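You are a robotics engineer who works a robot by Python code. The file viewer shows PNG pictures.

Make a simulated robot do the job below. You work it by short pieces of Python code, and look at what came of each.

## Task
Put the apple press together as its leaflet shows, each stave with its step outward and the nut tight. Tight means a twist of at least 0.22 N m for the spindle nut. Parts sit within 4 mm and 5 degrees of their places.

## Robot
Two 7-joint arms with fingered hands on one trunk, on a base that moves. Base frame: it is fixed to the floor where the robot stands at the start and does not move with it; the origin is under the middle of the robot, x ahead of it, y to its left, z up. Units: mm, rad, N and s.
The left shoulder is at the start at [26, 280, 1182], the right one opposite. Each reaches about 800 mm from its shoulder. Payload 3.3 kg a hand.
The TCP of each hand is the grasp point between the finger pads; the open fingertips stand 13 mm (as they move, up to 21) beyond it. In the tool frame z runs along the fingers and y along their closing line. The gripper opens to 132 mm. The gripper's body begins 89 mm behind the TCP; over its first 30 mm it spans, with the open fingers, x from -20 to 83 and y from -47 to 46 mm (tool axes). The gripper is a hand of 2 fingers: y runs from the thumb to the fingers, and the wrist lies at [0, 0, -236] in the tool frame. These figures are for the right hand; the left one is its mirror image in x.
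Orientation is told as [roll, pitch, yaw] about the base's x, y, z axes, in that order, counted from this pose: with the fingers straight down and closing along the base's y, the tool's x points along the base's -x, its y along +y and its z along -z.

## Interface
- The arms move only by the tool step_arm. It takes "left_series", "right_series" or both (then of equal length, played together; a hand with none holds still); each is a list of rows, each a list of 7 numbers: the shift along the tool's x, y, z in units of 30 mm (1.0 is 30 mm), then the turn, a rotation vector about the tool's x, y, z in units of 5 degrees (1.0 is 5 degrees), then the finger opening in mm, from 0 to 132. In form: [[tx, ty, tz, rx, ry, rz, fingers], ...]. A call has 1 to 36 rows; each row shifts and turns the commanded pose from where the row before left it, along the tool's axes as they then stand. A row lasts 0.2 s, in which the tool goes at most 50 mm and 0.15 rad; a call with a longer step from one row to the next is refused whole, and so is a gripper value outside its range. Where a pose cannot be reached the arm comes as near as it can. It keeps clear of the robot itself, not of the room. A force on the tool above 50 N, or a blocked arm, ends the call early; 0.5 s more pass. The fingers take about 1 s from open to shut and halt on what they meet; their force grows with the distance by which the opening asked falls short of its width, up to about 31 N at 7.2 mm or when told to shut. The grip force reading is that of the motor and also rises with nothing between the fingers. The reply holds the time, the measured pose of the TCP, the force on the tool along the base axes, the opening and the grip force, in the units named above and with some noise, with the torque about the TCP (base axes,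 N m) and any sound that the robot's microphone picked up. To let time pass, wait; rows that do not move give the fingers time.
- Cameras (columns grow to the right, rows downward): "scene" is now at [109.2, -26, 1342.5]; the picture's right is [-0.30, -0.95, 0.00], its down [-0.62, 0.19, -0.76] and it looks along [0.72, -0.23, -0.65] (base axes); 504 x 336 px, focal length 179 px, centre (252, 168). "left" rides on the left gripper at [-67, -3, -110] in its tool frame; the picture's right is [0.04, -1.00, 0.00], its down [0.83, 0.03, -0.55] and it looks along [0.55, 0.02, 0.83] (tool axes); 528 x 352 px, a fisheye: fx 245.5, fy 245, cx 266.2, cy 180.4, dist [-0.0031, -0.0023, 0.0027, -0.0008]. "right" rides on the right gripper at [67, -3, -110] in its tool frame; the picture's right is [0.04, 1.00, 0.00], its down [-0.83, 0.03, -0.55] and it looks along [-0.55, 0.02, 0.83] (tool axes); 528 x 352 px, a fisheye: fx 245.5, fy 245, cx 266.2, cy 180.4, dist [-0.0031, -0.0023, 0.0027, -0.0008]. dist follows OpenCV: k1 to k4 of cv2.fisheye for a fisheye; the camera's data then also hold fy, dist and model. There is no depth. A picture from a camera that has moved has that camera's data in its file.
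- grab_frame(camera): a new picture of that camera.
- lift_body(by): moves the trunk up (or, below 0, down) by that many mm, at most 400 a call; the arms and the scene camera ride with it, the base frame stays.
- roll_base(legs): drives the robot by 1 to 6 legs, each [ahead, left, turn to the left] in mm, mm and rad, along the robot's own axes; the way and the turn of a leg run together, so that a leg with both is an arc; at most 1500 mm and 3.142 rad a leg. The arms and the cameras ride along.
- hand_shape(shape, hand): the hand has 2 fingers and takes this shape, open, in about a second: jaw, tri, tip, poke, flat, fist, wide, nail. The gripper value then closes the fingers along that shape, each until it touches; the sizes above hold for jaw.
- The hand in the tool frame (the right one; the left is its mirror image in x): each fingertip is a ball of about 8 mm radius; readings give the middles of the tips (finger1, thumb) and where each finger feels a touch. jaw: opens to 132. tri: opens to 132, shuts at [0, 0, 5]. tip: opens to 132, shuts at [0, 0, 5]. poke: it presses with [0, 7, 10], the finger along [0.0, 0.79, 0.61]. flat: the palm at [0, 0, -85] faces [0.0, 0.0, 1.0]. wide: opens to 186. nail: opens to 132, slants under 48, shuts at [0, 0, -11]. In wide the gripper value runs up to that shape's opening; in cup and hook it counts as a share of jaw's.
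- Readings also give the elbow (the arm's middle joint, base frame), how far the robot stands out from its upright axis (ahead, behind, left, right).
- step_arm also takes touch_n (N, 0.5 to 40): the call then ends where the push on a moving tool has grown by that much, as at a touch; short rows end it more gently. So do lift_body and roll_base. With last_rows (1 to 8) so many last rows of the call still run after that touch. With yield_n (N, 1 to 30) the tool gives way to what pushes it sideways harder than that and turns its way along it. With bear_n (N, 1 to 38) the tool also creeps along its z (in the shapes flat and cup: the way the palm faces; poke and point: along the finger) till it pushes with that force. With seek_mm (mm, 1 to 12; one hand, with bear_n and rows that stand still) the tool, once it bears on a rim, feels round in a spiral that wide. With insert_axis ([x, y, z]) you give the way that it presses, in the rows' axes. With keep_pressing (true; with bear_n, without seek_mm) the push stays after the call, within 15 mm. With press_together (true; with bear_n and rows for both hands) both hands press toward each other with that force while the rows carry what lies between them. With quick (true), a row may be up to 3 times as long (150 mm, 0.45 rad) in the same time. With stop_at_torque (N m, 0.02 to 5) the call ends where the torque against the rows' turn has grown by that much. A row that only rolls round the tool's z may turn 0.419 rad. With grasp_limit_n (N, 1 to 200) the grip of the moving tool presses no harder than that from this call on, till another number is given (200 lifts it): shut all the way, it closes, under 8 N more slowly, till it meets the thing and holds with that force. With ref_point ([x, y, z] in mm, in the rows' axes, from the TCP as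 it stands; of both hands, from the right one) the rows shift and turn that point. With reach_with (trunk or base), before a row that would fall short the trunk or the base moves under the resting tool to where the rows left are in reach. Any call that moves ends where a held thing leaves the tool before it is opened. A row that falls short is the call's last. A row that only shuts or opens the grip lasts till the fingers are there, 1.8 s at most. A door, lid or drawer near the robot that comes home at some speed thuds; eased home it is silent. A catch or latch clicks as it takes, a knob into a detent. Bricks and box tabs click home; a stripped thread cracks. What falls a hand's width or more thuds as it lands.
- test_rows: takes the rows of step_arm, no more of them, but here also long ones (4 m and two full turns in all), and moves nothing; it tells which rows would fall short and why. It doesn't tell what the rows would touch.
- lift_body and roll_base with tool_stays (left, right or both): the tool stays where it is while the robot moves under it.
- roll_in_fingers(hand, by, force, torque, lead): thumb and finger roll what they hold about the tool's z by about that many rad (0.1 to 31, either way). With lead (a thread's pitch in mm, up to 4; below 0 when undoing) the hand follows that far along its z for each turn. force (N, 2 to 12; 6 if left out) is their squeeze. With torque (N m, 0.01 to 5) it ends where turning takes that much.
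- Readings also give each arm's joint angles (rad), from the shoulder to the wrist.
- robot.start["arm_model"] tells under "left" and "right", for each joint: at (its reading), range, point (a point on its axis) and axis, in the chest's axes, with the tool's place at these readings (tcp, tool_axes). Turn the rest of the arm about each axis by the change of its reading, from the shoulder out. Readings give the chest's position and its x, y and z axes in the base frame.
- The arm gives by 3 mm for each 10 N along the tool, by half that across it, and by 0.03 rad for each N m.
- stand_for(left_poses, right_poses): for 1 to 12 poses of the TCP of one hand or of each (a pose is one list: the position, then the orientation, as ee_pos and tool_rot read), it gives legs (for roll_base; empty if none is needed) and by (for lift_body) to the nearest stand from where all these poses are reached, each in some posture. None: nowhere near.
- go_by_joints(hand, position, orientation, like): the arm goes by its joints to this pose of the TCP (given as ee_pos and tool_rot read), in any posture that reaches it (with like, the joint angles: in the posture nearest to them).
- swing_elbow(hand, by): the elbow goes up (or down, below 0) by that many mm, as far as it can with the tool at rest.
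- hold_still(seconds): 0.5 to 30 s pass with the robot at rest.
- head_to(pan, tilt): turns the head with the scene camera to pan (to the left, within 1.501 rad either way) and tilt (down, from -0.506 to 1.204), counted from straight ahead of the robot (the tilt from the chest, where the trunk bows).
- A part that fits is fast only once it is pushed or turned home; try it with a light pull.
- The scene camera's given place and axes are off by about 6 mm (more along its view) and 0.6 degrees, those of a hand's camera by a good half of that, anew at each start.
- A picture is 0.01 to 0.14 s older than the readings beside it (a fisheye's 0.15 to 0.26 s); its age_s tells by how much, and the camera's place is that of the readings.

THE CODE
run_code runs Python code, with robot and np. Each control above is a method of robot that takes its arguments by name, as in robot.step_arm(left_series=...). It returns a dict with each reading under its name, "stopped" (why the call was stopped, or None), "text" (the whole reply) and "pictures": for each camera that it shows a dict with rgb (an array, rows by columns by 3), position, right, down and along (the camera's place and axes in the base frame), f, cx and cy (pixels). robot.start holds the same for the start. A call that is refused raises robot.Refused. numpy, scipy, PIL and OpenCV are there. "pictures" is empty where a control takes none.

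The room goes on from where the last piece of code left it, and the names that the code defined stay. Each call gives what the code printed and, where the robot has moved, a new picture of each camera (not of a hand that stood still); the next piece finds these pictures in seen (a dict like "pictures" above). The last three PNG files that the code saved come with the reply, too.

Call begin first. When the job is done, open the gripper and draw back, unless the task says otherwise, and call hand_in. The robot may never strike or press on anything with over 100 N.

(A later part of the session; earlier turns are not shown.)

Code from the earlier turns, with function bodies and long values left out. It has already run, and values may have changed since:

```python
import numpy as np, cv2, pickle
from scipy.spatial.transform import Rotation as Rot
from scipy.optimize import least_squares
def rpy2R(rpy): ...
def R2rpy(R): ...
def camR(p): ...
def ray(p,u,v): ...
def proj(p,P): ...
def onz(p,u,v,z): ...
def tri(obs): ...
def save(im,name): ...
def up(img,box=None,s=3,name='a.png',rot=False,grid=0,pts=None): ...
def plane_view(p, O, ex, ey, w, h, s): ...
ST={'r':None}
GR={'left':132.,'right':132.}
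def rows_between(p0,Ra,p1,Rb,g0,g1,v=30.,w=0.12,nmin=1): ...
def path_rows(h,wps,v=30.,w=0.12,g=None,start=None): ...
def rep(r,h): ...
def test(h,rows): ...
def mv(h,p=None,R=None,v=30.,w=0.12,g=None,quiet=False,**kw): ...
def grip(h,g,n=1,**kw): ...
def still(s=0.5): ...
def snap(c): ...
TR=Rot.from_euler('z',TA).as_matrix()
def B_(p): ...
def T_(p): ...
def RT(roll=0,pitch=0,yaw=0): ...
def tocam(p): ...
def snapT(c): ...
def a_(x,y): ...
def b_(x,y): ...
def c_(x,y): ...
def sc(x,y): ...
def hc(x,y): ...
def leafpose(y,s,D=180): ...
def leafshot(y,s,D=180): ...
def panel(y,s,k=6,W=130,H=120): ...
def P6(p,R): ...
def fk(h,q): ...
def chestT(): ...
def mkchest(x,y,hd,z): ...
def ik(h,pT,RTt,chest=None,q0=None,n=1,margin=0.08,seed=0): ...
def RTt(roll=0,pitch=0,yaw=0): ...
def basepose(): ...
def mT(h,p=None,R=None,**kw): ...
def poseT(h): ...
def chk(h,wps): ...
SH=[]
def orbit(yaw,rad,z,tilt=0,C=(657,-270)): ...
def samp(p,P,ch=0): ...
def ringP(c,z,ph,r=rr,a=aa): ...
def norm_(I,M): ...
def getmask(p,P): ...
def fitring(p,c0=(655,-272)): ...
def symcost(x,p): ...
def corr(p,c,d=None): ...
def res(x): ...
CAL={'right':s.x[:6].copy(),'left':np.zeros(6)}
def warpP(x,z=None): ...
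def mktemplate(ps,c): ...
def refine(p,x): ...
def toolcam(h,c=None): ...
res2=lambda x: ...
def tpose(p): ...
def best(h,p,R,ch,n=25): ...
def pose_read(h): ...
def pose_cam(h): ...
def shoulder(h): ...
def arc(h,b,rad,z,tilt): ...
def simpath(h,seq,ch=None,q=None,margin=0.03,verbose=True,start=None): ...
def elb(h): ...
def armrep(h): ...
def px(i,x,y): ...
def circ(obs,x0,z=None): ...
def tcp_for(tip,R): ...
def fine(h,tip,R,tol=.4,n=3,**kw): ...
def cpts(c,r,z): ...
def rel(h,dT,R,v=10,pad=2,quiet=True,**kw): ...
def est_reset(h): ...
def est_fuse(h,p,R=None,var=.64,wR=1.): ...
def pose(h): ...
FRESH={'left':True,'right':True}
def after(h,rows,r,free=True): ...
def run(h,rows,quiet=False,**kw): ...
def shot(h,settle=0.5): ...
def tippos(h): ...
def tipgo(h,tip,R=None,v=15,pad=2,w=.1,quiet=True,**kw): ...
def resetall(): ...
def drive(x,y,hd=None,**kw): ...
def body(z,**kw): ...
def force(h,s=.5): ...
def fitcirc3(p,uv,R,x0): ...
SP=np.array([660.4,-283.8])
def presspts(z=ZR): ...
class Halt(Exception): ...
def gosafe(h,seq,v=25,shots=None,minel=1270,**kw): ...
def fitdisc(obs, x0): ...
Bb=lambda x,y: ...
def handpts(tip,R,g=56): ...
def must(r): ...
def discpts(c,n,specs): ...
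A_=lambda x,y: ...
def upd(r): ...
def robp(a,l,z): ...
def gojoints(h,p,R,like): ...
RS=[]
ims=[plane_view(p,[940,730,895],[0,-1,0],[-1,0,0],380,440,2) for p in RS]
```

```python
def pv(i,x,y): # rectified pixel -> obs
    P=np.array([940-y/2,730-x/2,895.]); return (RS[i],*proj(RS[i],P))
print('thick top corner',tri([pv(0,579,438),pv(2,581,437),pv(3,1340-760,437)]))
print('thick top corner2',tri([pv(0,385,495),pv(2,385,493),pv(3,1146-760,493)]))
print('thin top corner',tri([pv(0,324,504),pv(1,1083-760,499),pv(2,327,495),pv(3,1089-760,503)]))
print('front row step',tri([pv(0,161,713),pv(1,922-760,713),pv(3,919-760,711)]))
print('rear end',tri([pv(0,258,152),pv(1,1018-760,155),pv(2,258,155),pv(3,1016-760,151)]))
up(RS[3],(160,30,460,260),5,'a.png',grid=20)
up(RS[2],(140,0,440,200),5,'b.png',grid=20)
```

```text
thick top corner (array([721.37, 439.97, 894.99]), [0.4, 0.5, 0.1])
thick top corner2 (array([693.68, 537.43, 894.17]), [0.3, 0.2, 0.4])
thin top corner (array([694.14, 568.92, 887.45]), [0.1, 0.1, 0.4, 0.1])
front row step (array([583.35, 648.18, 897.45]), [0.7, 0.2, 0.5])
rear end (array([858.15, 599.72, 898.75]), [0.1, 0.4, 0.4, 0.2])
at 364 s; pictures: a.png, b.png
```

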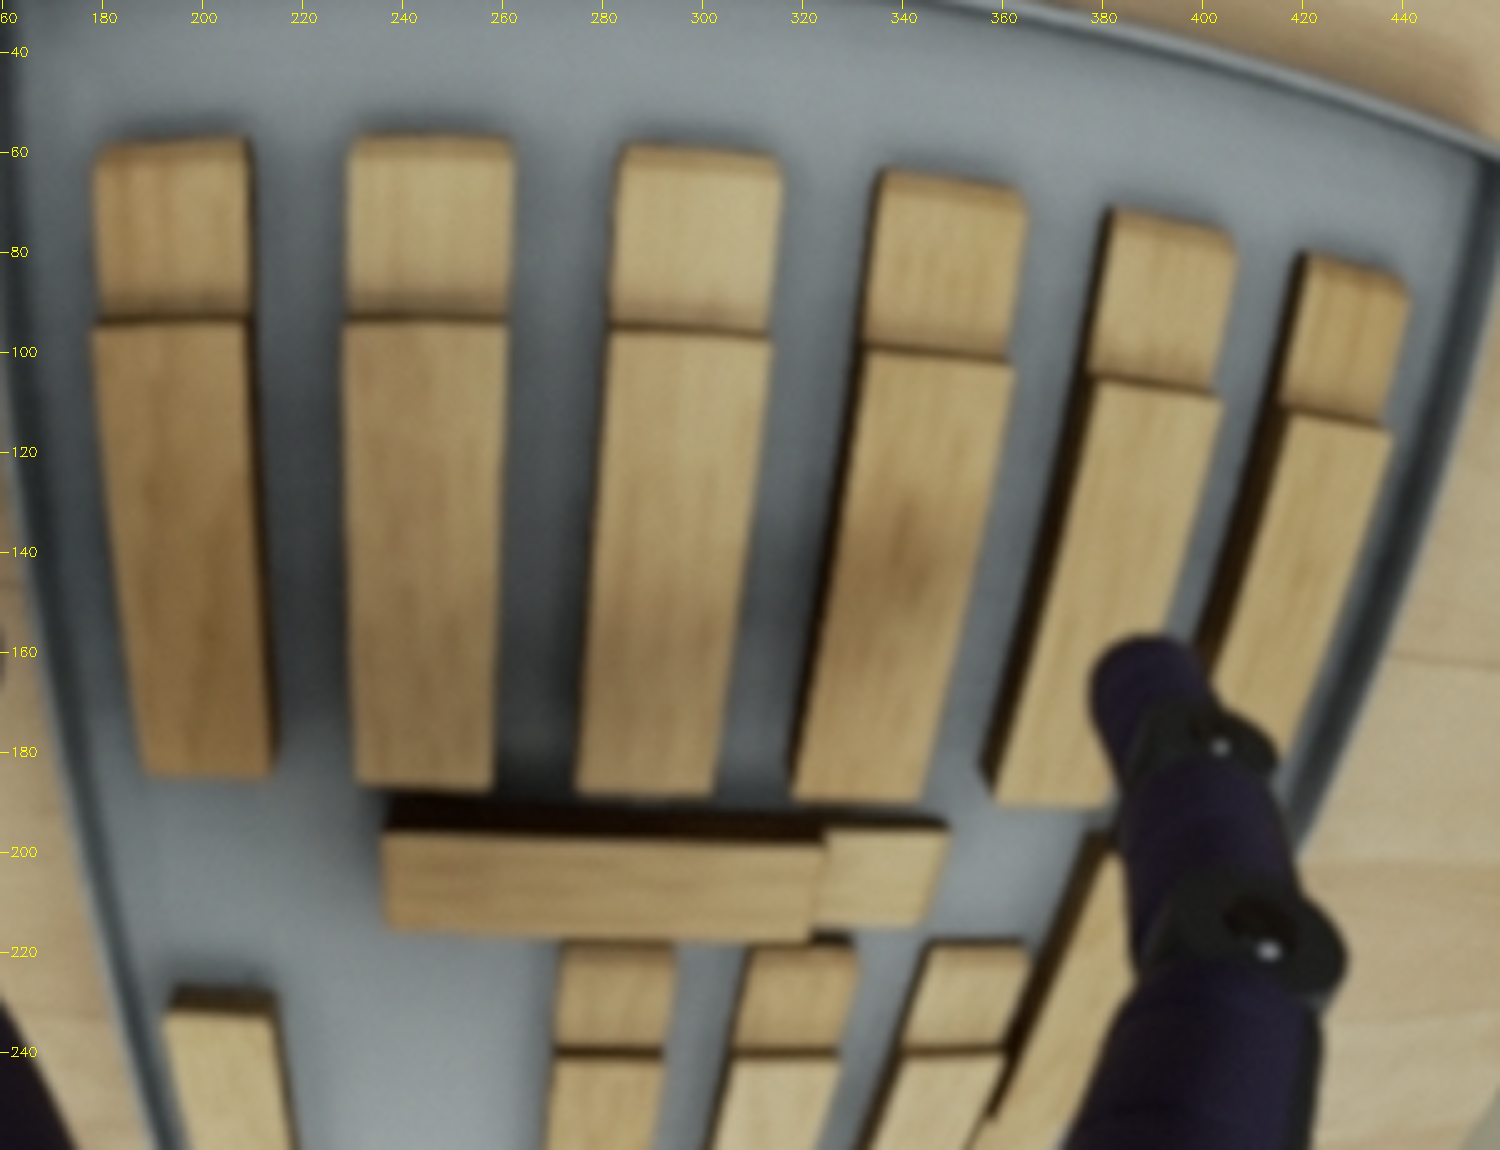

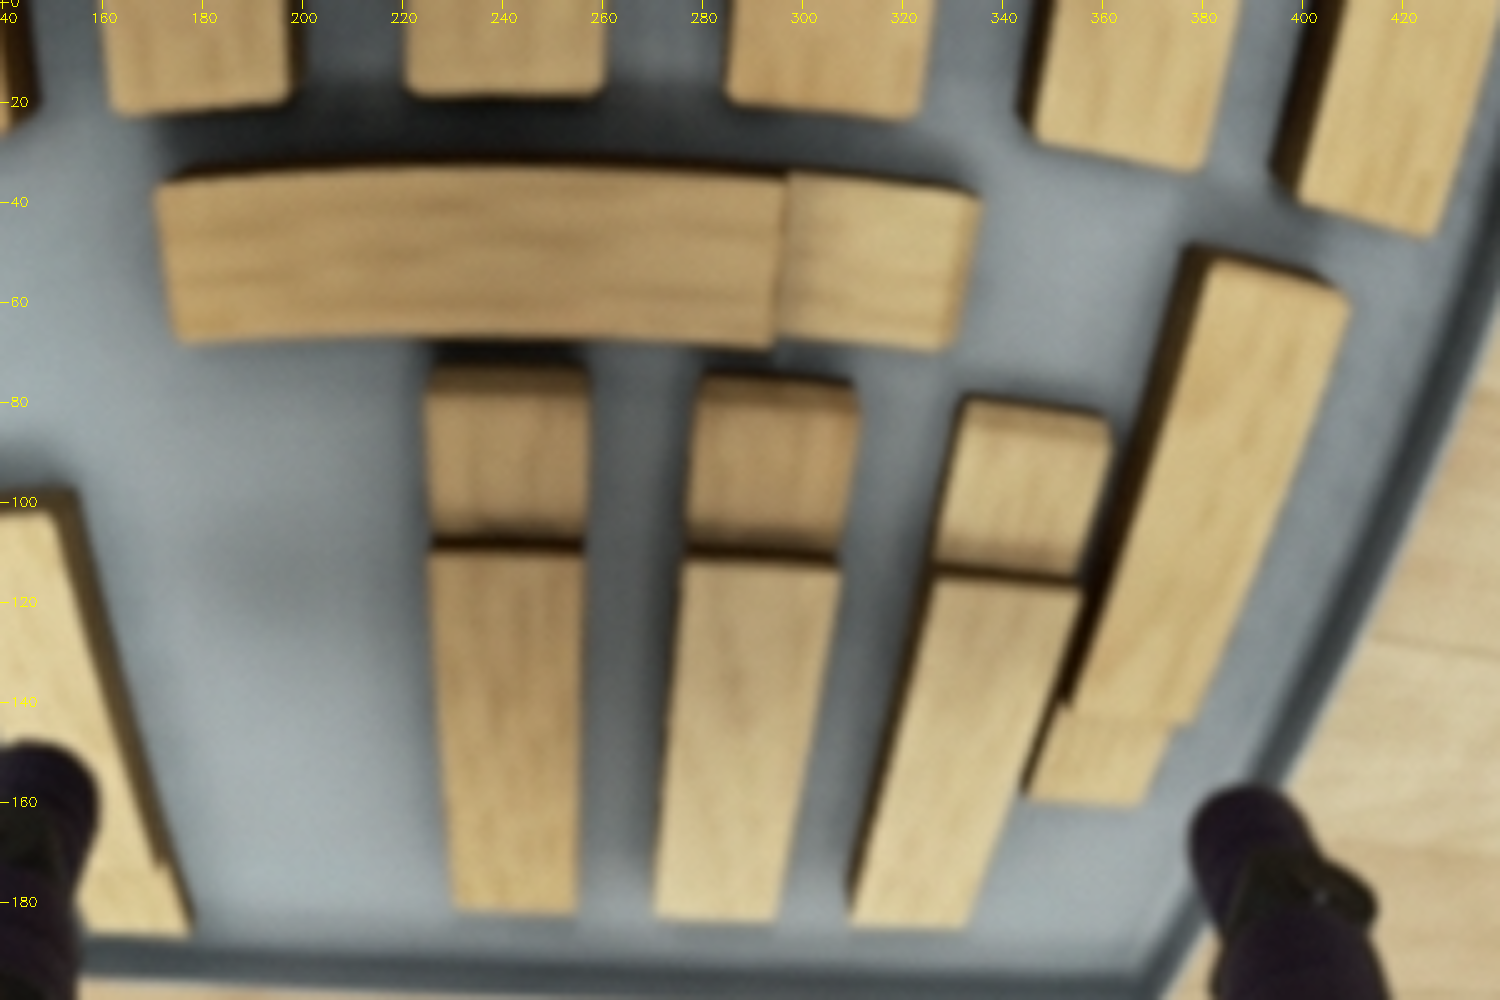

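```python
lib5=r'''
from scipy.ndimage import map_coordinates, gaussian_filter1d
def wood(p):
    if 'wood' not in p:
        im=p['rgb'].astype(float); p['wood']=im[...,0]-0.8*im[...,2]
    return p['wood']
def edge_obs(p,P,N,img,rng=4.,minG=3.,sign=-1):
    # P: points, N: outward 3D normals; returns image edge points and image normals
    uv=proj(p,P); n=proj(p,P+N*.5)-uv; L=np.linalg.norm(n,axis=1,keepdims=True); n=n/np.maximum(L,1e-6)
    s=np.arange(-rng,rng+.01,.25); q=uv[:,None]+s[None,:,None]*n[:,None]
    I=map_coordinates(img,[q[...,1],q[...,0]],order=1,mode='nearest')
    G=sign*gaussian_filter1d(I,2.,axis=1,order=1,mode='nearest')*4
    k=G.argmax(1); g=G.max(1)
    ok=(k>0)&(k<len(s)-1)&(g>minG)&(uv[:,0]>5)&(uv[:,0]<523)&(uv[:,1]>5)&(uv[:,1]<318)&(np.hypot(uv[:,0]-266,uv[:,1]-180)<262)
    kk=np.clip(k,1,len(s)-2); i=np.arange(len(k)); a,b,c=G[i,kk-1],G[i,kk],G[i,kk+1]
    d=s[kk]+.25*np.clip(.5*(a-c)/(a-2*b+c-1e-9),-1,1)
    rgb=p['rgb'].astype(float)
    for off in (-3,3):
        w=uv+(d[:,None]+off)*n; c_=[map_coordinates(rgb[...,j],[w[:,1],w[:,0]],order=1,mode='nearest') for j in range(3)]
        ok&=~((c_[2]>c_[1]+4)&(c_[1]<60)&(c_[0]>c_[1]))   # purple finger
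        if off<0: ok&=(c_[0]>c_[2]*1.2+8)
    return uv+d[:,None]*n,n,ok
SW,SL,STH=28.,130.,14.
ZT=896.5
def lying(x,z=None,W=SW):
    # x=(cx,cy,ang): middle of the thick part's top; ang points to the thin end
    z=ZT if z is None else z
    a=np.array([np.cos(x[2]),np.sin(x[2]),0]);t=np.array([-a[1],a[0],0]);c=np.array([x[0],x[1],z])
    P=[];N=[]
    for s in(-1,1):
        for u in np.linspace(-42,42,12): P.append(c+a*u+t*s*W/2);N.append(t*s)
    for v in np.linspace(-9,9,5): P.append(c-a*49+t*v);N.append(-a)
    return np.array(P),np.array(N)
def fitlying(ps,x,rngs=(7,3,2),free=False):
    x=np.r_[x[:3],ZT,SW].astype(float)
    for rng in rngs:
        P,N=lying(x[:3],x[3],x[4]); O=[edge_obs(p,P,N,wood(p),rng) for p in ps]
        def f(y):
            y=np.r_[y,x[len(y):]]; P,_=lying(y[:3],y[3],y[4])
            return np.r_[np.concatenate([(((proj(p,P)-e)*n).sum(1))[ok] for p,(e,n,ok) in zip(ps,O)]),(y[:2]-x[:2])*.02]
        s=least_squares(f,x if free else x[:3],loss='soft_l1',f_scale=.5,x_scale=[1,1,.02,1,1][:5 if free else 3]); x[:len(s.x)]=s.x
    return x,len(s.fun),float(np.median(np.abs(s.fun)))
'''
open('lib5.py','w').write(lib5); exec(lib5)
def rp(x,y): return [940-y/2,730-x/2]
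STV={}
for i,x in enumerate((191,283,376,468,560,653)): STV['F%d'%i]=np.r_[rp(x,616),np.pi]
for i,x in enumerate((287,379,471)): STV['B%d'%i]=np.r_[rp(x,254),np.pi]
STV['X']=np.r_[rp(482,466),np.pi/2]; STV['L']=np.r_[rp(218,390),0.]; STV['R']=np.r_[rp(672,276),0.]
for k,x in STV.items():
    y,n,e=fitlying(RS,x,free=True); STV[k]=y[:3]; print(k,y[:2],np.degrees(y[2]).round(1),y[3:],n,round(e,2))
```

```text
F0 [632.19 634.23] 179.5 [896.35  29.14] 92 0.22
F1 [632.15 588.14] 179.5 [895.95  28.89] 95 0.27
F2 [632.26 541.9 ] 179.5 [895.75  28.72] 97 0.3
F3 [632.29 495.73] 179.5 [895.18  28.97] 96 0.26
F4 [631.99 449.47] 179.4 [895.39  28.83] 97 0.33
F5 [631.07 403.49] 179.4 [896.    28.81] 79 0.15
B0 [812.28 586.42] 179.5 [896.42  29.06] 118 0.15
B1 [811.69 540.37] 179.7 [896.67  28.9 ] 118 0.15
B2 [811.58 494.42] 179.5 [896.27  28.54] 118 0.13
X [707.6  488.59] 89.6 [894.93  28.86] 118 0.3
L [743.92 621.67] -0.4 [895.73  28.96] 104 0.18
R [801.15 395.32] -0.3 [896.82  29.41] 55 0.15
at 364 s; pictures: none, as the robot has not moved
```

```python
gosafe('right',[([530,540,1130],RTt())],minel=1000)
gosafe('right',[(robp(350,-200,1130),RTt())],minel=1000)
must(drive(150,380,0)); print(poseT('left')[0],poseT('right')[0])
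seq=[([640,600,1050],RTt(0,0,0)),([680,560,1000],RTt(0,-15,0)),([640,560,990],RTt(0,0,-60)),([620,560,1000],RTt(0,0,-120)),([590,560,1000],RTt(0,0,-179)),([680,560,1000],RTt(0,15,-179)),([620,560,1000],RTt(0,0,-90)),([640,600,1050],RTt(0,0,0))]
print(chk('left',seq))
```

```text
right t 366.3 pos [ 528.66  539.76 1129.4 ] rpy [-0.1 -0.1 -0.1] F [ 0.2 -1.3 -0.1] M [-0.02 -0.    0.01] w 132.0 gf 0.1 STOP: None
   q [ 2.32  0.39 -2.04  1.82 -1.25  0.62  1.37] elbow [ 387.  376. 1461.] chest z 1279.5
right t 367.2 pos [ 502.62  545.05 1129.7 ] rpy [-0.1 -0.1 -0.1] F [-0.1 -0.   0.4] M [ 0.   -0.02  0.  ] w 132.0 gf 0.1 STOP: None
   q [ 2.33  0.43 -1.98  1.95 -1.25  0.6   1.49] elbow [ 385.  366. 1465.] chest z 1279.5
base [149.9 376.    0.2] STOP None
[ 580.8   611.21 1163.9 ] [ 502.69  177.37 1130.8 ]
left hand would fall short: row 6, 7, 8, 9, 10, 11, 12, 13, 14, 15, 16, 17 (row 6: joint 3, 7 at its end (1 is at the shoulder); short by 4.0 mm and 0.209 rad; another posture of the arm reaches the last pose; with reach_with the robot looks for a place from which the rows are in reach)
at 370 s; pictures: scene, right, left
```

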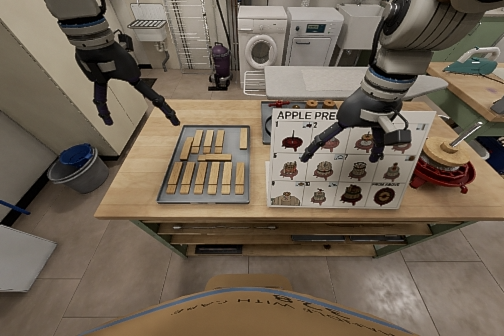

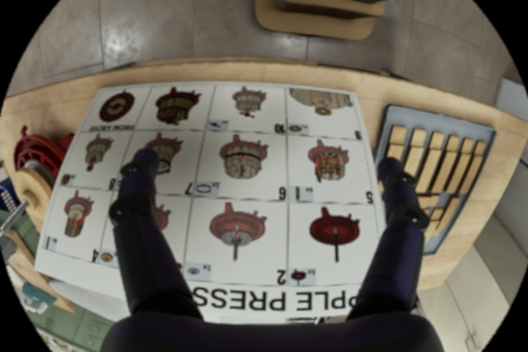

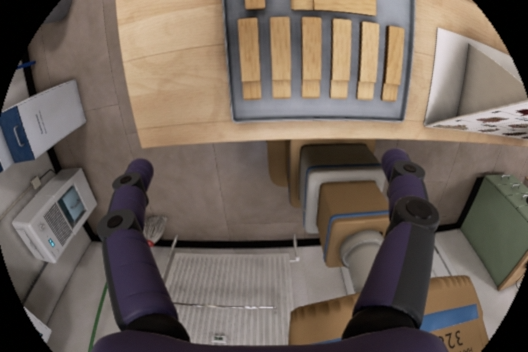

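```python
seq=[([650,580,1030],RTt(0,0,0)),([700,560,990],RTt(0,-15,0)),([650,590,990],RTt(0,0,60)),([630,570,1000],RTt(0,0,120)),([590,560,1000],RTt(0,0,179)),([680,560,980],RTt(0,20,179)),([630,480,990],RTt(0,0,225)),([620,560,970],RTt(0,0,179))]
print(chk('left',seq))
LS=[]; n1=len(SH)
gosafe('left',seq,shots=LS,minel=1000,w=.14)
LRAW=SH[n1:]
up(LS[-1],None,3,'a.png',grid=20)
```

```text
every row is in reach
left t 371.8 pos [ 651.56  581.36 1028.2 ] rpy [0.1 0.3 0.2] F [-0.7  0.4  0.4] M [ 0.01 -0.01  0.01] w 131.9 gf 0.0 STOP: None
   q [ 1.97  0.09 -2.31  1.05 -1.13  0.67 -2.17] elbow [ 449.  661. 1370.] chest z 1279.1
left t 373.5 pos [698.18 560.36 989.5 ] rpy [ -0.1 -14.8  -0.3] F [-0.1 -0.2 -0.8] M [-0.02 -0.    0.  ] w 131.9 gf 0.0 STOP: None
   q [ 1.88  0.13 -2.23  1.19 -0.96  0.26 -2.02] elbow [ 455.  676. 1350.] chest z 1279.1
left t 376.3 pos [650.02 587.98 989.1 ] rpy [-0.   0.1 60. ] F [0.2 1.3 0.7] M [ 0.01  0.04 -0.02] w 131.9 gf 0.1 STOP: None
   q [ 1.82  0.15 -2.1   1.   -1.27  0.46 -1.24] elbow [ 461.  680. 1331.] chest z 1276.5
left t 379.1 pos [ 629.15  569.52 1000.2 ] rpy [ -0.1  -0.1 120.4] F [0.4 0.6 0.1] M [ 0.03  0.01 -0.01] w 131.9 gf 0.1 STOP: None
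   q [ 1.84  0.18 -2.05  1.17 -1.27  0.4  -0.05] elbow [ 454.  684. 1346.] chest z 1281.4
left t 381.7 pos [589.57 560.01 999.2 ] rpy [ -0.1   0.2 179.3] F [-0.2  0.9  0.3] M [-0.05 -0.01  0.01] w 131.9 gf 0.1 STOP: None
   q [ 1.9   0.26 -2.02  1.48 -1.24  0.33  1.19] elbow [ 447.  707. 1358.] chest z 1277.8
left t 383.8 pos [678.95 559.4  980.7 ] rpy [ -0.1  20.  179.1] F [-0.1  0.4 -0.9] M [ 0.02 -0.   -0.01] w 131.9 gf 0.1 STOP: None
   q [ 1.82  0.27 -2.05  1.42 -1.04 -0.03  1.15] elbow [ 452.  711. 1332.] chest z 1277.8
left t 386.9 pos [629.48 477.59 990.  ] rpy [   0.3   -0.1 -135. ] F [-0.8  0.3 -0.4] M [ 0.   -0.01  0.  ] w 131.9 gf 0.1 STOP: None
   q [ 1.77 -0.11 -2.04  0.89 -1.3   0.45  1.8 ] elbow [ 456.  600. 1324.] chest z 1282.8
left t 389.9 pos [620.11 559.86 970.3 ] rpy [ -0.1   0.2 179.3] F [0.1 0.8 0. ] M [-0.01 -0.03 -0.02] w 131.9 gf 0.0 STOP: None
   q [ 1.86  0.15 -2.19  1.26 -1.09  0.43  1.11] elbow [ 456.  678. 1344.] chest z 1278.1
at 391 s; pictures: scene, left, a.png
```

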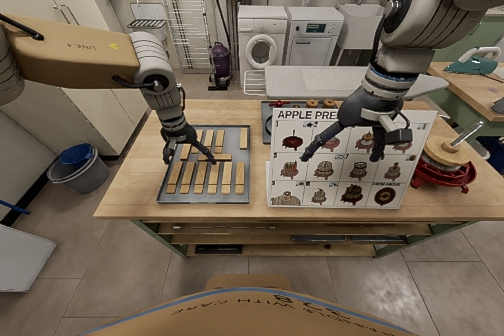

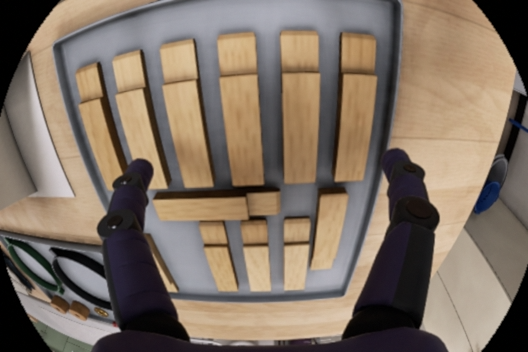

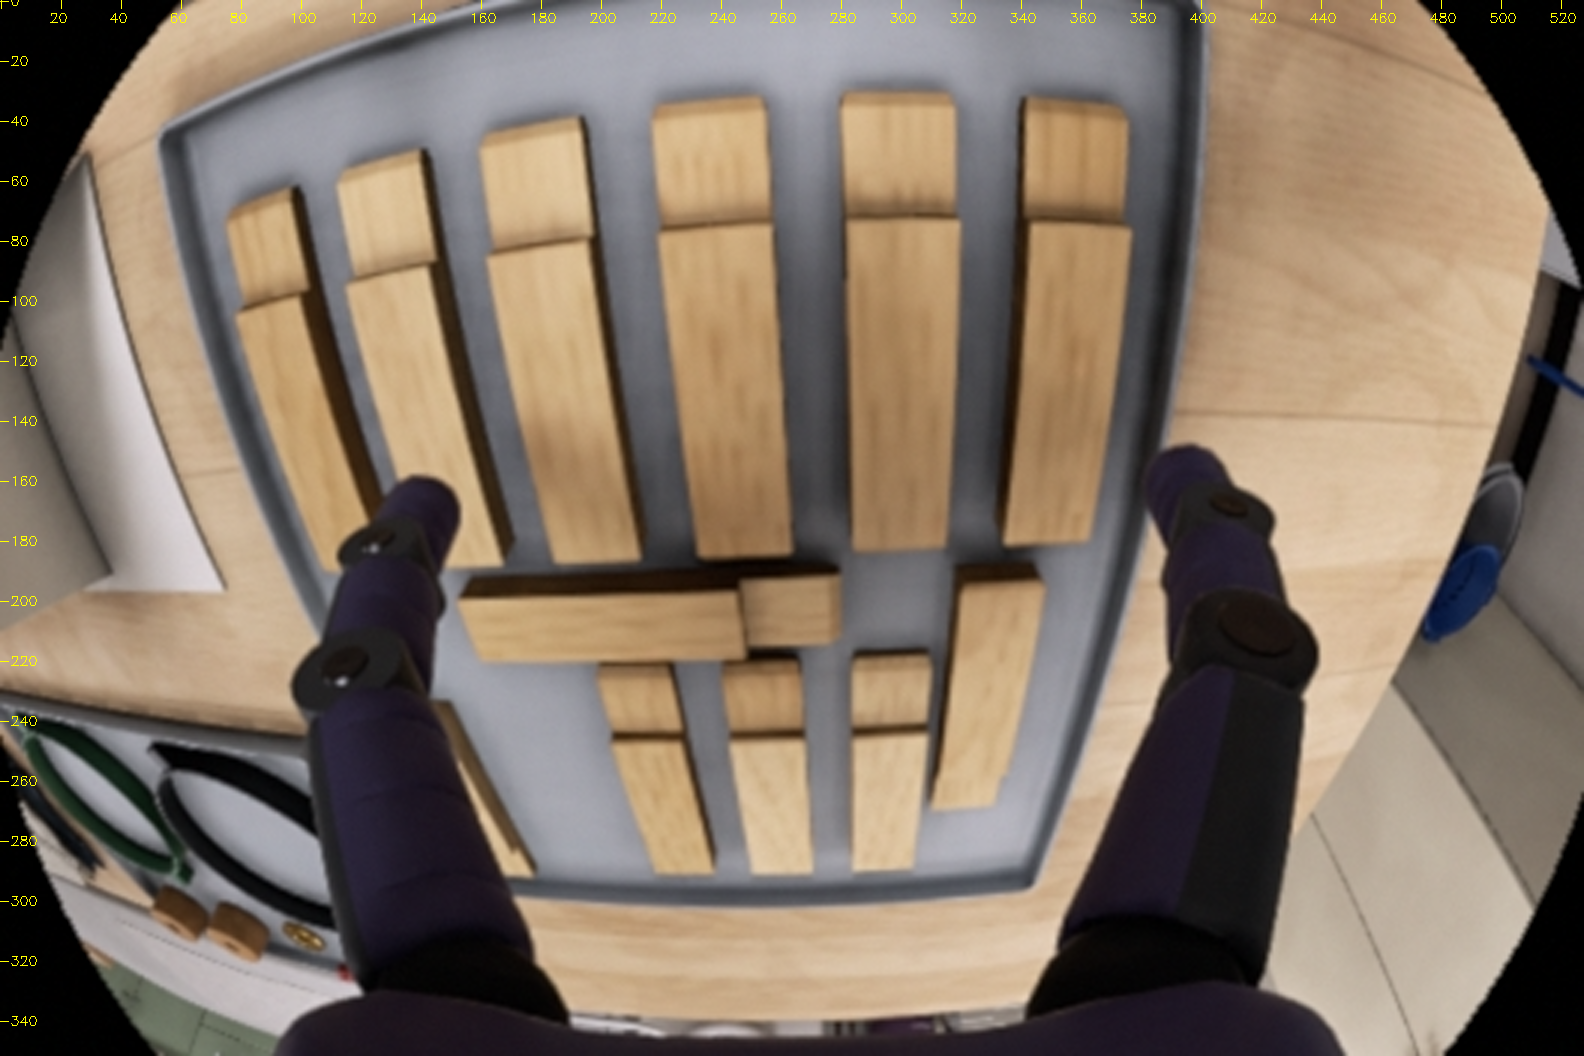

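```python
SW=28.9; ZT=896.
tipsL=np.array([[0,73.8,4.9],[0,-74.4,5.1]]); obsL=np.array([[140.5,170.5],[394.5,160.5]])
print(proj(toolcam('left',np.zeros(6)),tipsL))
PN=[lying(x,ZT,SW) for x in STV.values()]; PA=np.vstack([a for a,b in PN]); NA=np.vstack([b for a,b in PN])
x=np.zeros(6+3*len(LRAW)+3)
x[:6]=least_squares(lambda c:np.r_[((proj(toolcam('left',c),tipsL)-obsL)/.8).ravel(),c[:3]/4,c[3:]/.006],np.zeros(6)).x
cams=lambda x:[corr(p,x[:6],np.r_[d+x[-3:],0,0,0]) for p,d in zip(LRAW,x[6:-3].reshape(-1,3))]
for rng in (7,5,3,2):
    O=[edge_obs(p,PA,NA,wood(p),rng) for p in cams(x)]
    f=lambda x:np.r_[np.concatenate([(((proj(p,PA)-e)*n).sum(1))[ok]/1. for p,(e,n,ok) in zip(cams(x),O)]),((proj(toolcam('left',x[:6]),tipsL)-obsL)/.8).ravel(),x[:3]/4,x[3:6]/.008,x[6:-3]/.5,x[-3:]/.5]
    s=least_squares(f,x,loss='soft_l1',f_scale=1.,x_scale='jac'); x=s.x
    print(x[:3],np.degrees(x[3:6]),x[-3:],np.median(np.abs(s.fun)).round(2),len(s.fun))
print(x[6:-3].reshape(-1,3)); print(proj(toolcam('left',x[:6]),tipsL))
CAL['left']=x[:6].copy()
p=corr(LRAW[-1],CAL['left']); up(p,(60,10,420,300),4,'a.png',pts=proj(p,PA))
```

```text
[[143.35 171.58]
 [392.64 162.73]]
[0.52 1.76 3.21] [ 0.49 -0.02 -0.02] [ 0.73 -0.27 -0.18] 0.2 2475
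[0.58 1.   2.91] [ 0.26 -0.02 -0.02] [ 0.75 -0.29 -0.25] 0.2 2466
[0.55 1.2  2.98] [ 0.32 -0.01 -0.02] [ 0.77 -0.29 -0.23] 0.2 2458
[0.57 1.14 2.97] [ 0.31 -0.02 -0.02] [ 0.77 -0.29 -0.23] 0.2 2456
[[ 0.56 -0.38  0.58]
 [-0.2  -1.22 -0.18]
 [-0.17  0.29 -0.1 ]
 [-0.18  0.67 -0.72]
 [-0.34 -0.32 -0.13]
 [ 0.3   0.03  0.08]
 [ 0.55 -0.28  0.17]
 [ 0.24  0.47 -0.01]]
[[140.35 170.63]
 [394.25 161.64]]
at 391 s; pictures: a.png
```

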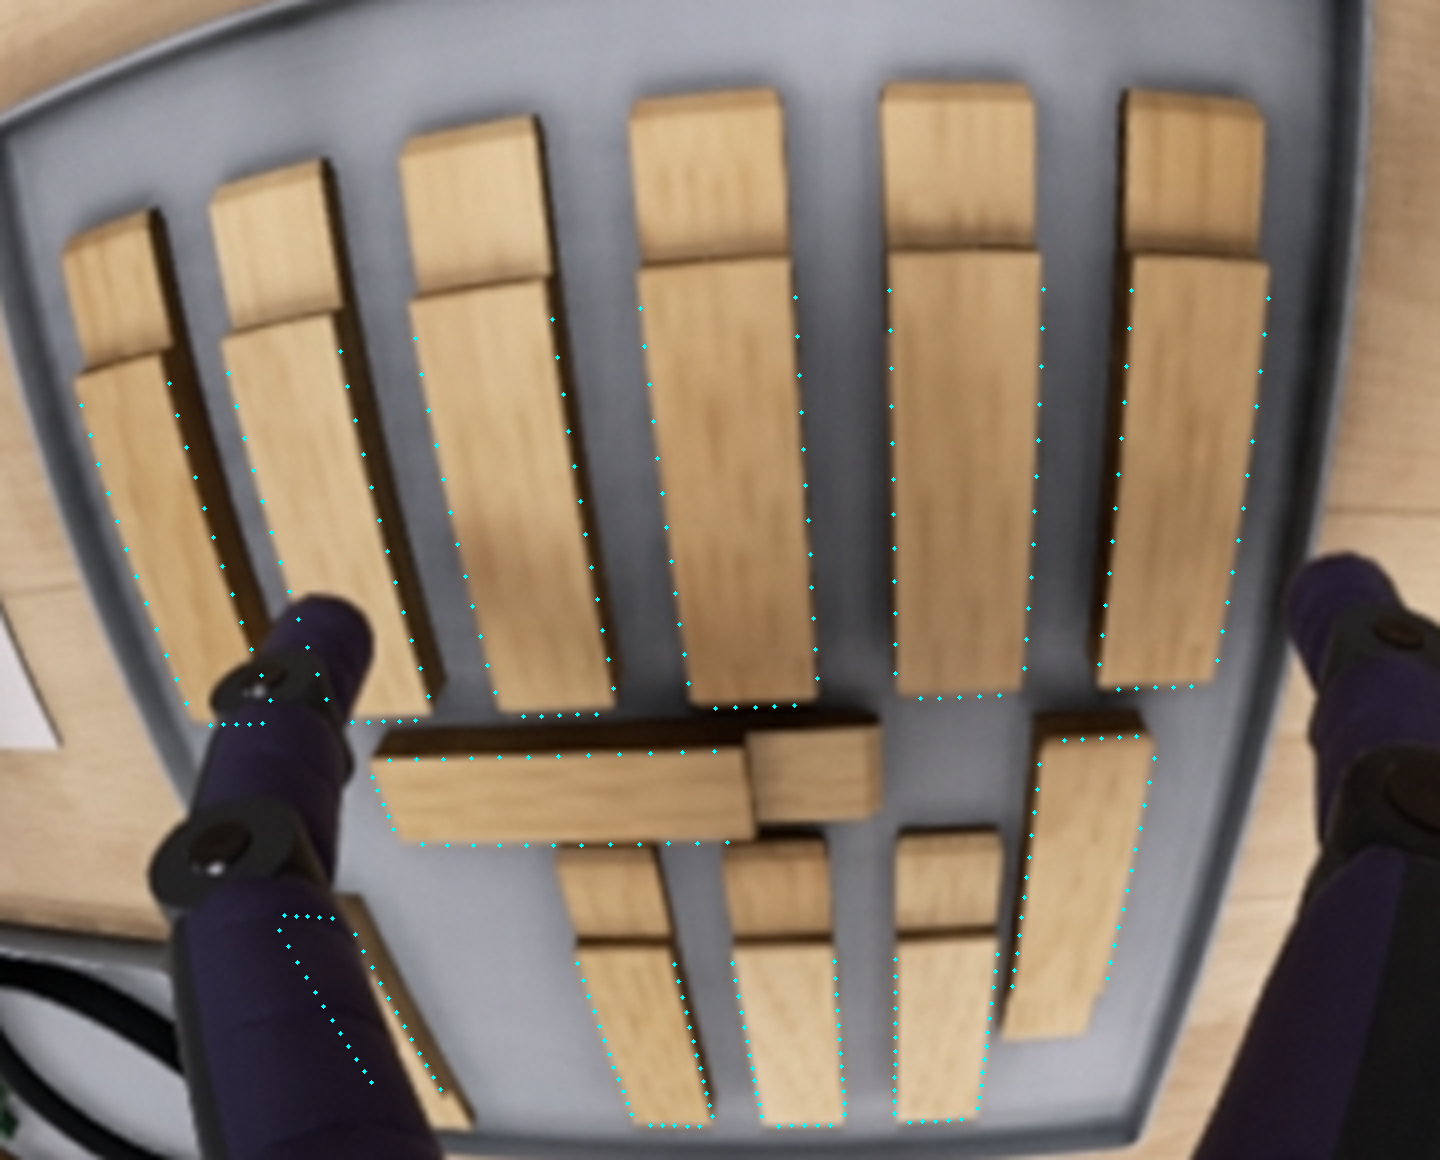

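```python
def Rhand_left(psi,tilt=0):
    z=np.array([np.cos(np.radians(psi)),np.sin(np.radians(psi)),0]); x=np.array([0,0,1.]); return np.array([x,np.cross(z,x),z]).T
for by in (380,460):
  for psi in(-45,-70):
    ch=mkchest(200,by,0,1280); G=np.array([600,520,990.])
    Rl=Rhand_left(psi)
    o=simpath('left',[([715,620,900],RTt(0,0,180)),([700,620,1000],RTt(0,0,180)),([620,560,1000],RTt(0,0,180+psi)),(G,Rl)],ch,margin=.1,verbose=False)
    o1=simpath('left',[([640,620,900],RTt(0,0,0)),([640,620,1000],RTt(0,0,0)),([620,560,1000],RTt(0,0,180+psi)),(G,Rl)],ch,q=np.array([1.9,.1,-2.2,1.1,-1.1,.5,-2.1]),margin=.1,verbose=False)
    o2=simpath('right',[([550,by-200,1180],RTt()),(G+[0,0,170],RTt(0,0,90+psi)),(G+[0,0,70],RTt(0,0,90+psi))],ch,margin=.1,verbose=False)
    print(by,psi,[round(a[0],1) for a in o],o[-1][1],o[-1][2][3].round(),[round(a[0],1) for a in o1],[round(a[0],1) for a in o2],o2[-1][1],o2[-1][2][3].round())
```

```text
380 -45 [0.2, 0.1, 0.0, 0.2] [ 0.89  0.88 -2.16  1.9   1.03  0.03 -0.7 ] [ 370.  869. 1140.] [0.1, 0.0, 0.2, 0.2] [0.1, 86.6, 93.5] [ 1.89 -0.3  -1.76  1.12 -1.29  0.46  0.7 ] [ 470.  211. 1389.]
380 -70 [0.2, 0.1, 0.0, 0.2] [ 1.04  0.9  -2.11  1.59  0.74  0.57 -0.4 ] [ 388.  873. 1168.] [0.1, 0.0, 0.2, 0.2] [0.1, 86.6, 88.4] [ 1.89 -0.3  -1.77  1.13 -1.24  0.44  1.17] [ 469.  211. 1390.]
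460 -45 [0.2, 0.0, 0.1, 0.3] [ 0.81  0.67 -2.04  1.89  0.99 -0.14 -0.83] [ 390.  901. 1104.] [0.0, 0.0, 0.3, 0.3] [0.1, 38.8, 34.6] [ 1.89 -0.3  -1.74  1.06 -1.37  0.38  0.61] [ 479.  292. 1362.]
460 -70 [0.2, 0.0, 0.0, 0.2] [ 1.    0.75 -2.01  1.65  0.63  0.38 -0.5 ] [ 409.  919. 1146.] [0.0, 0.0, 0.3, 0.2] [0.1, 37.2, 37.9] [ 1.89 -0.3  -1.74  1.06 -1.37  0.38  1.05] [ 479.  292. 1362.]
at 391 s; pictures: none, as the robot has not moved
```

```python
ALPHA=[14.6+30*k for k in range(12)]; RS_=72.8
def er(a): return np.array([np.cos(np.radians(a)),np.sin(np.radians(a)),0])
q0=np.array([2.33,.43,-1.98,1.95,-1.25,.6,1.49])
for zc in(1300,1360):
  for by in(-40,-110):
    ch=mkchest(200,by,0,zc); res_=[]
    for k in(0,1,2,4,5,6,8,9,11):
        a=ALPHA[k]; P=np.r_[SP,0]+er(a)*70; yw=a-90
        if yw>200: yw-=360
        seq=[([540,by-200,1190],RTt(0,0,30)),([560,-290,1195],RTt(0,0,(30+yw)/2)),(P+[0,0,1195],RTt(0,0,yw)),(P+[0,0,1050],RTt(0,0,yw))]
        o=simpath('right',seq,ch,q=q0,margin=.06,verbose=False); res_.append((k,[int(round(x[0])) for x in o]))
    print(zc,by,res_)
  ch=mkchest(200,540,0,zc); G=np.array([600,540,990.])
  o2=simpath('right',[([540,340,1190],RTt(0,0,30)),(G+[0,0,190],RTt(0,0,30)),(G+[0,0,70],RTt(0,0,30))],ch,margin=.06,verbose=False); print([round(a[0],1) for a in o2],o2[-1][1])
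  o=simpath('left',[([715,620,900],RTt(0,0,180)),([780,620,900],RTt(0,15,180)),([640,620,900],RTt(0,0,180))],mkchest(200,400,0,zc),margin=.06,verbose=False); print([round(a[0],1) for a in o])
```

```text
1300 -40 [(0, [0, 0, 37, 25]), (1, [0, 0, 22, 4]), (2, [0, 0, 0, 0]), (4, [0, 0, 0, 0]), (5, [0, 0, 0, 0]), (6, [0, 0, 0, 0]), (8, [0, 0, 0, 0]), (9, [0, 0, 0, 0]), (11, [0, 0, 18, 31])]
1300 -110 [(0, [0, 0, 36, 27]), (1, [0, 0, 27, 17]), (2, [0, 0, 4, 0]), (4, [0, 0, 0, 0]), (5, [0, 0, 0, 0]), (6, [0, 0, 0, 0]), (8, [0, 0, 0, 0]), (9, [0, 0, 0, 0]), (11, [0, 0, 32, 22])]
[0.0, 1.7, 0.1] [ 2.14 -0.34 -2.3   1.27 -0.77  0.77  1.21]
[0.1, 0.0, 0.1]
1360 -40 [(0, [0, 0, 9, 2]), (1, [0, 0, 0, 0]), (2, [0, 0, 0, 0]), (4, [0, 0, 0, 0]), (5, [0, 0, 0, 0]), (6, [0, 0, 0, 0]), (8, [0, 0, 0, 0]), (9, [0, 0, 0, 0]), (11, [0, 0, 7, 1])]
1360 -110 [(0, [0, 0, 19, 8]), (1, [0, 0, 6, 1]), (2, [0, 0, 0, 0]), (4, [0, 0, 0, 0]), (5, [0, 0, 0, 0]), (6, [0, 0, 0, 0]), (8, [0, 0, 0, 0]), (9, [0, 0, 0, 0]), (11, [0, 0, 14, 3])]
[0.0, 0.2, 0.0] [ 1.89 -0.32 -2.17  1.16 -1.02  0.54  1.02]
[4.3, 2.3, 0.3]
at 391 s; pictures: none, as the robot has not moved
```

```python
lib6=r'''
BX=145
def setup_pick(y,hd=-35):
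    yb=y-217+30
    bx,by,h0=basepose()
    if abs(bx-BX)>12: must(drive(BX,by))
    must(drive(BX,yb,hd))
def pick_pose(x,ag,flip=False):
    # x: lying pose; ag: grip distance from the thick end
    a=np.array([np.cos(x[2]),np.sin(x[2]),0]); G=np.array([x[0],x[1],0])+a*(ag-50)
    yaw=np.degrees(x[2])+(0 if flip else 180); yaw=(yaw+50)%360-50
    return G,yaw
def yawof(R): return np.degrees(np.arctan2(-R[1,0],-R[0,0]))
def yawpath(h,p1,yaw1,y0=None):
    p0,R=poseT(h); 
    if y0 is None:
        y0=yawof(R); lo=(-70 if h=='left' else -125)+basepose()[2]; y0=(y0-lo)%360+lo
    n=int(abs(yaw1-y0)/80)+1
    return [(p0+(np.array(p1)-p0)*i/n,RTt(0,0,y0+(yaw1-y0)*i/n)) for i in range(1,n+1)]
def gopath(h,seq,v=30,w=.14,minel=1000,**kw):
    t=chk(h,seq)
    if 'every row' not in t: raise Halt('NOT REACHABLE '+t)
    rows=path_rows(h,[(B_(p),TR@R) for p,R in seq],v,w)
    r=must(run(h,rows+[[0,0,0,0,0,0,GR[h]]],quiet=True,**kw))
    if np.linalg.norm(T_(r[h+'_ee_pos'])-seq[-1][0])>10: rep(r,h); raise Halt('did not arrive')
    if elb(h)[2]<minel: raise Halt('elbow low')
    return r
def overlay_lying(p,x,name=None,s=3,box=(130,10,400,260)):
    return up(p,box,s,name,pts=proj(p,lying(x,ZT,SW)[0]))
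'''
open('lib6.py','w').write(lib6); exec(lib6)
gopath('left',[(robp(420,230,1050),RTt(0,0,179))])
must(body(1320)); setup_pick(622)
print(poseT('left')[0],poseT('right')[0])
G,yaw=pick_pose(STV['L'],21); print(G,yaw)
gopath('left',yawpath('left',G+[0,0,950],yaw)); armrep('left')
must(grip('left',40,grasp_limit_n=20))
p=shot('left'); y,n,e=fitlying([p],STV['L']); print(y[:3]-STV['L'],n,e)
overlay_lying(p,y,'a.png',4)
```

```text
chest [ 156.14  376.33 1319.2 ] STOP None
base [146.5 437.8 -34.9] STOP None
[ 622.02  384.26 1090.2 ] [ 318.74   72.42 1168.4 ]
[714.92 621.89   0.  ] 179.55558124293503
   q [ 1.81  1.09 -2.19  1.61 -1.15  0.08  1.1 ] elbow [ 589.  768. 1334.] chest z 1313.9
left t 401.6 pos [713.51 621.54 947.6 ] rpy [  0.1   0.3 179.5] F [0.3 0.6 0.5] M [0.03 0.04 0.  ] w 35.8 gf 0.0 STOP: None
[0.01 0.05 0.  ] 31 0.31516049274890295
at 402 s; pictures: scene, right, left, a.png
```

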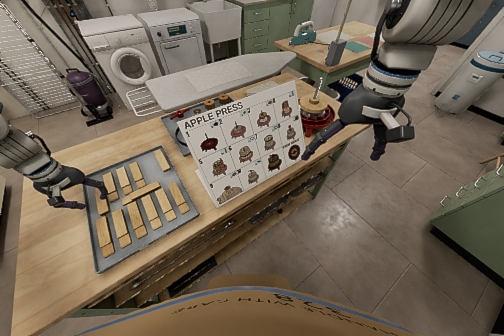

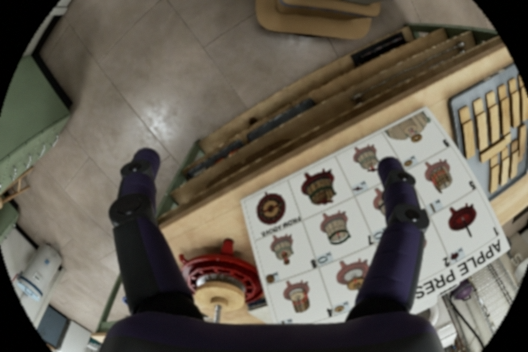

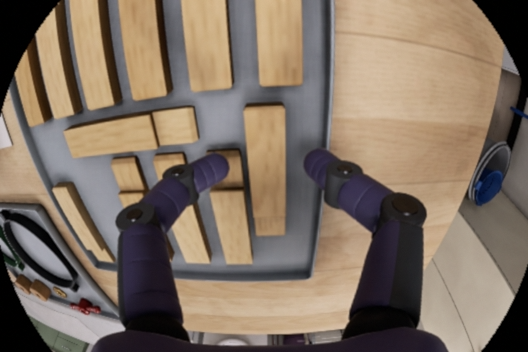

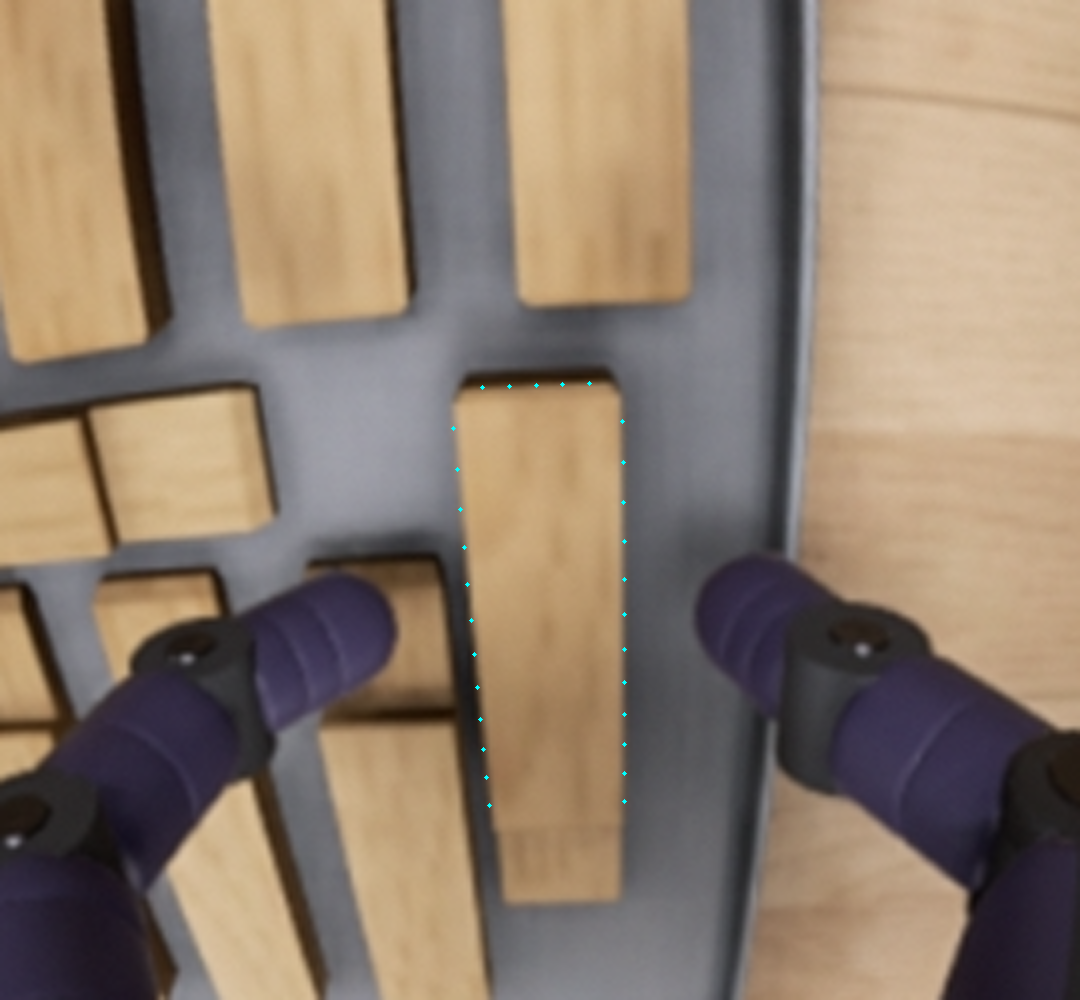

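```python
Rl=RTt(0,0,yaw)
must(tipgo('left',G+[0,0,899],Rl,v=10,touch_n=3)); shot('left')
r=tipgo('left',G+[0,0,887],Rl,v=1,touch_n=2,quiet=False); p0=shot('left'); print(tippos('left')[0],ST['r'].get('left_touch'),force('left'))
up(p0,(130,10,400,260),3,'a.png')
```

```text
left t 407.4 pos [717.03 621.49 897.4 ] rpy [  0.2  -0.1 179.5] F [-0.7 -0.4 -0.5] M [ 0.02 -0.01 -0.01] w 40.3 gf 0.0 STOP: stopped in row 10 (left hand): the force on the tool changed by as much as was asked; the commanded pose now lies on the row's line, as far along as the tool got
[716.41 621.75 893.16] None [-0.1   0.13 -0.29]
at 408 s; pictures: scene, left, a.png
```

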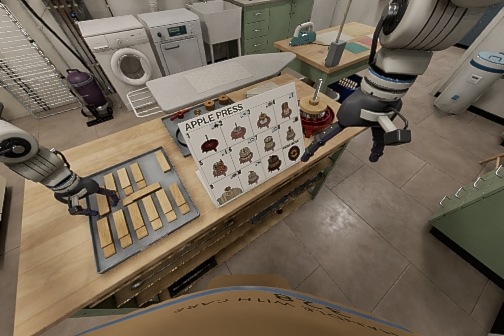

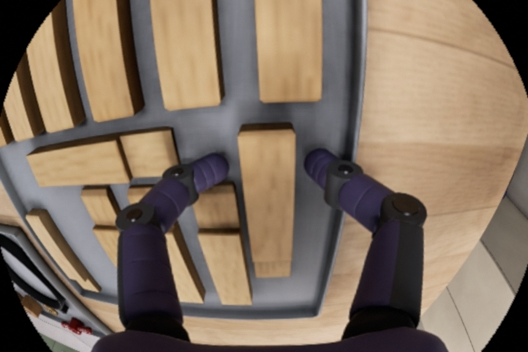

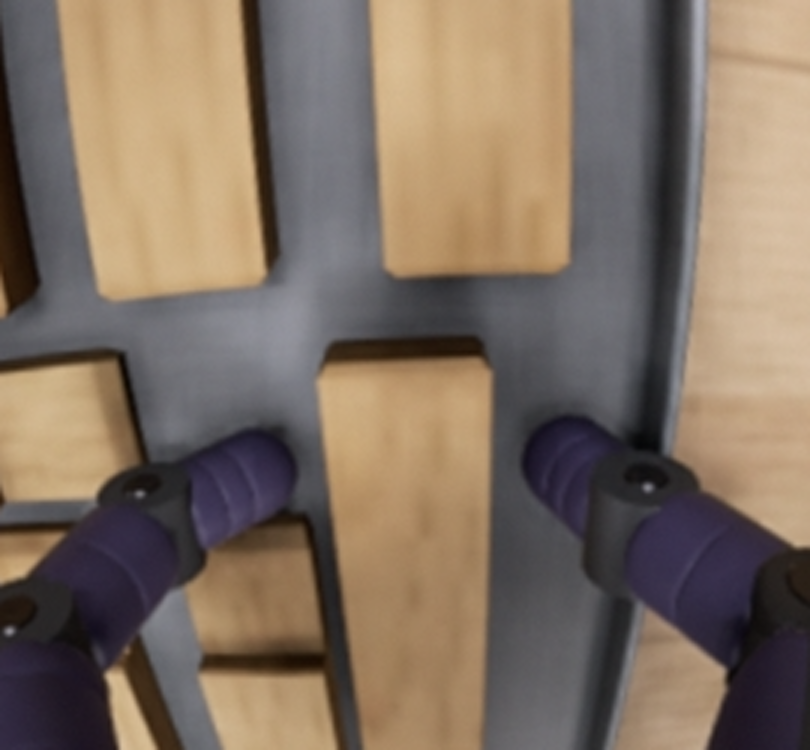

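```python
def locate_cam(p,keys):
    PN=[lying(STV[k],ZT,SW) for k in keys]; PA=np.vstack([a for a,b in PN]); NA=np.vstack([b for a,b in PN]); d=np.zeros(3)
    mvd=lambda d:dict(p,position=p['position']+d)
    for rng in(5,2.5):
        e,n,ok=edge_obs(mvd(d),PA,NA,wood(p),rng)
        d=least_squares(lambda d:np.r_[((proj(mvd(d),PA)-e)*n).sum(1)[ok],d*.05],d,loss='soft_l1',f_scale=.5).x
    return d
d=locate_cam(p0,STV.keys()); print(d,tippos('left')[0]+d)
must(grip('left',32)); must(grip('left',18)); p1=shot('left'); print(ST['r'].get('left_touch'),ST['r']['left_fingertips'])
if not 22<ST['r']['left_width']<30: raise Halt('width')
must(rel('left',[0,0,30],Rl,v=6)); p2=shot('left',1); print(ST['r'].get('left_touch'),force('left',1))
save(np.hstack([up(x_,(170,90,370,300),3,None) for x_ in (p1,p2)]),'a.png')
```

```text
[ 0.46 -0.2  -0.36] [716.87 621.54 892.79]
left t 409.9 pos [716.71 619.86 898.4 ] rpy [  0.2  -0.1 179.5] F [-0.4 -0.8  1.5] M [-0.03  0.   -0.02] w 32.1 gf 0.1 STOP: None
left t 410.6 pos [717.46 620.98 898.  ] rpy [  0.2  -0.1 179.5] F [-1.  -0.9  1.6] M [-0.04  0.    0.01] w 24.5 gf 19.9 STOP: None
[[0.3, 14.0, 4.2], [0.1, -13.5, 4.4]] [[0.0, 18.7, 4.1], [0.4, -18.3, 4.2]]
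[[-0.1, 13.6, 4.4], [0.0, -14.1, 3.9]] [-0.1   0.12 -0.35]
at 415 s; pictures: scene, left, a.png
```

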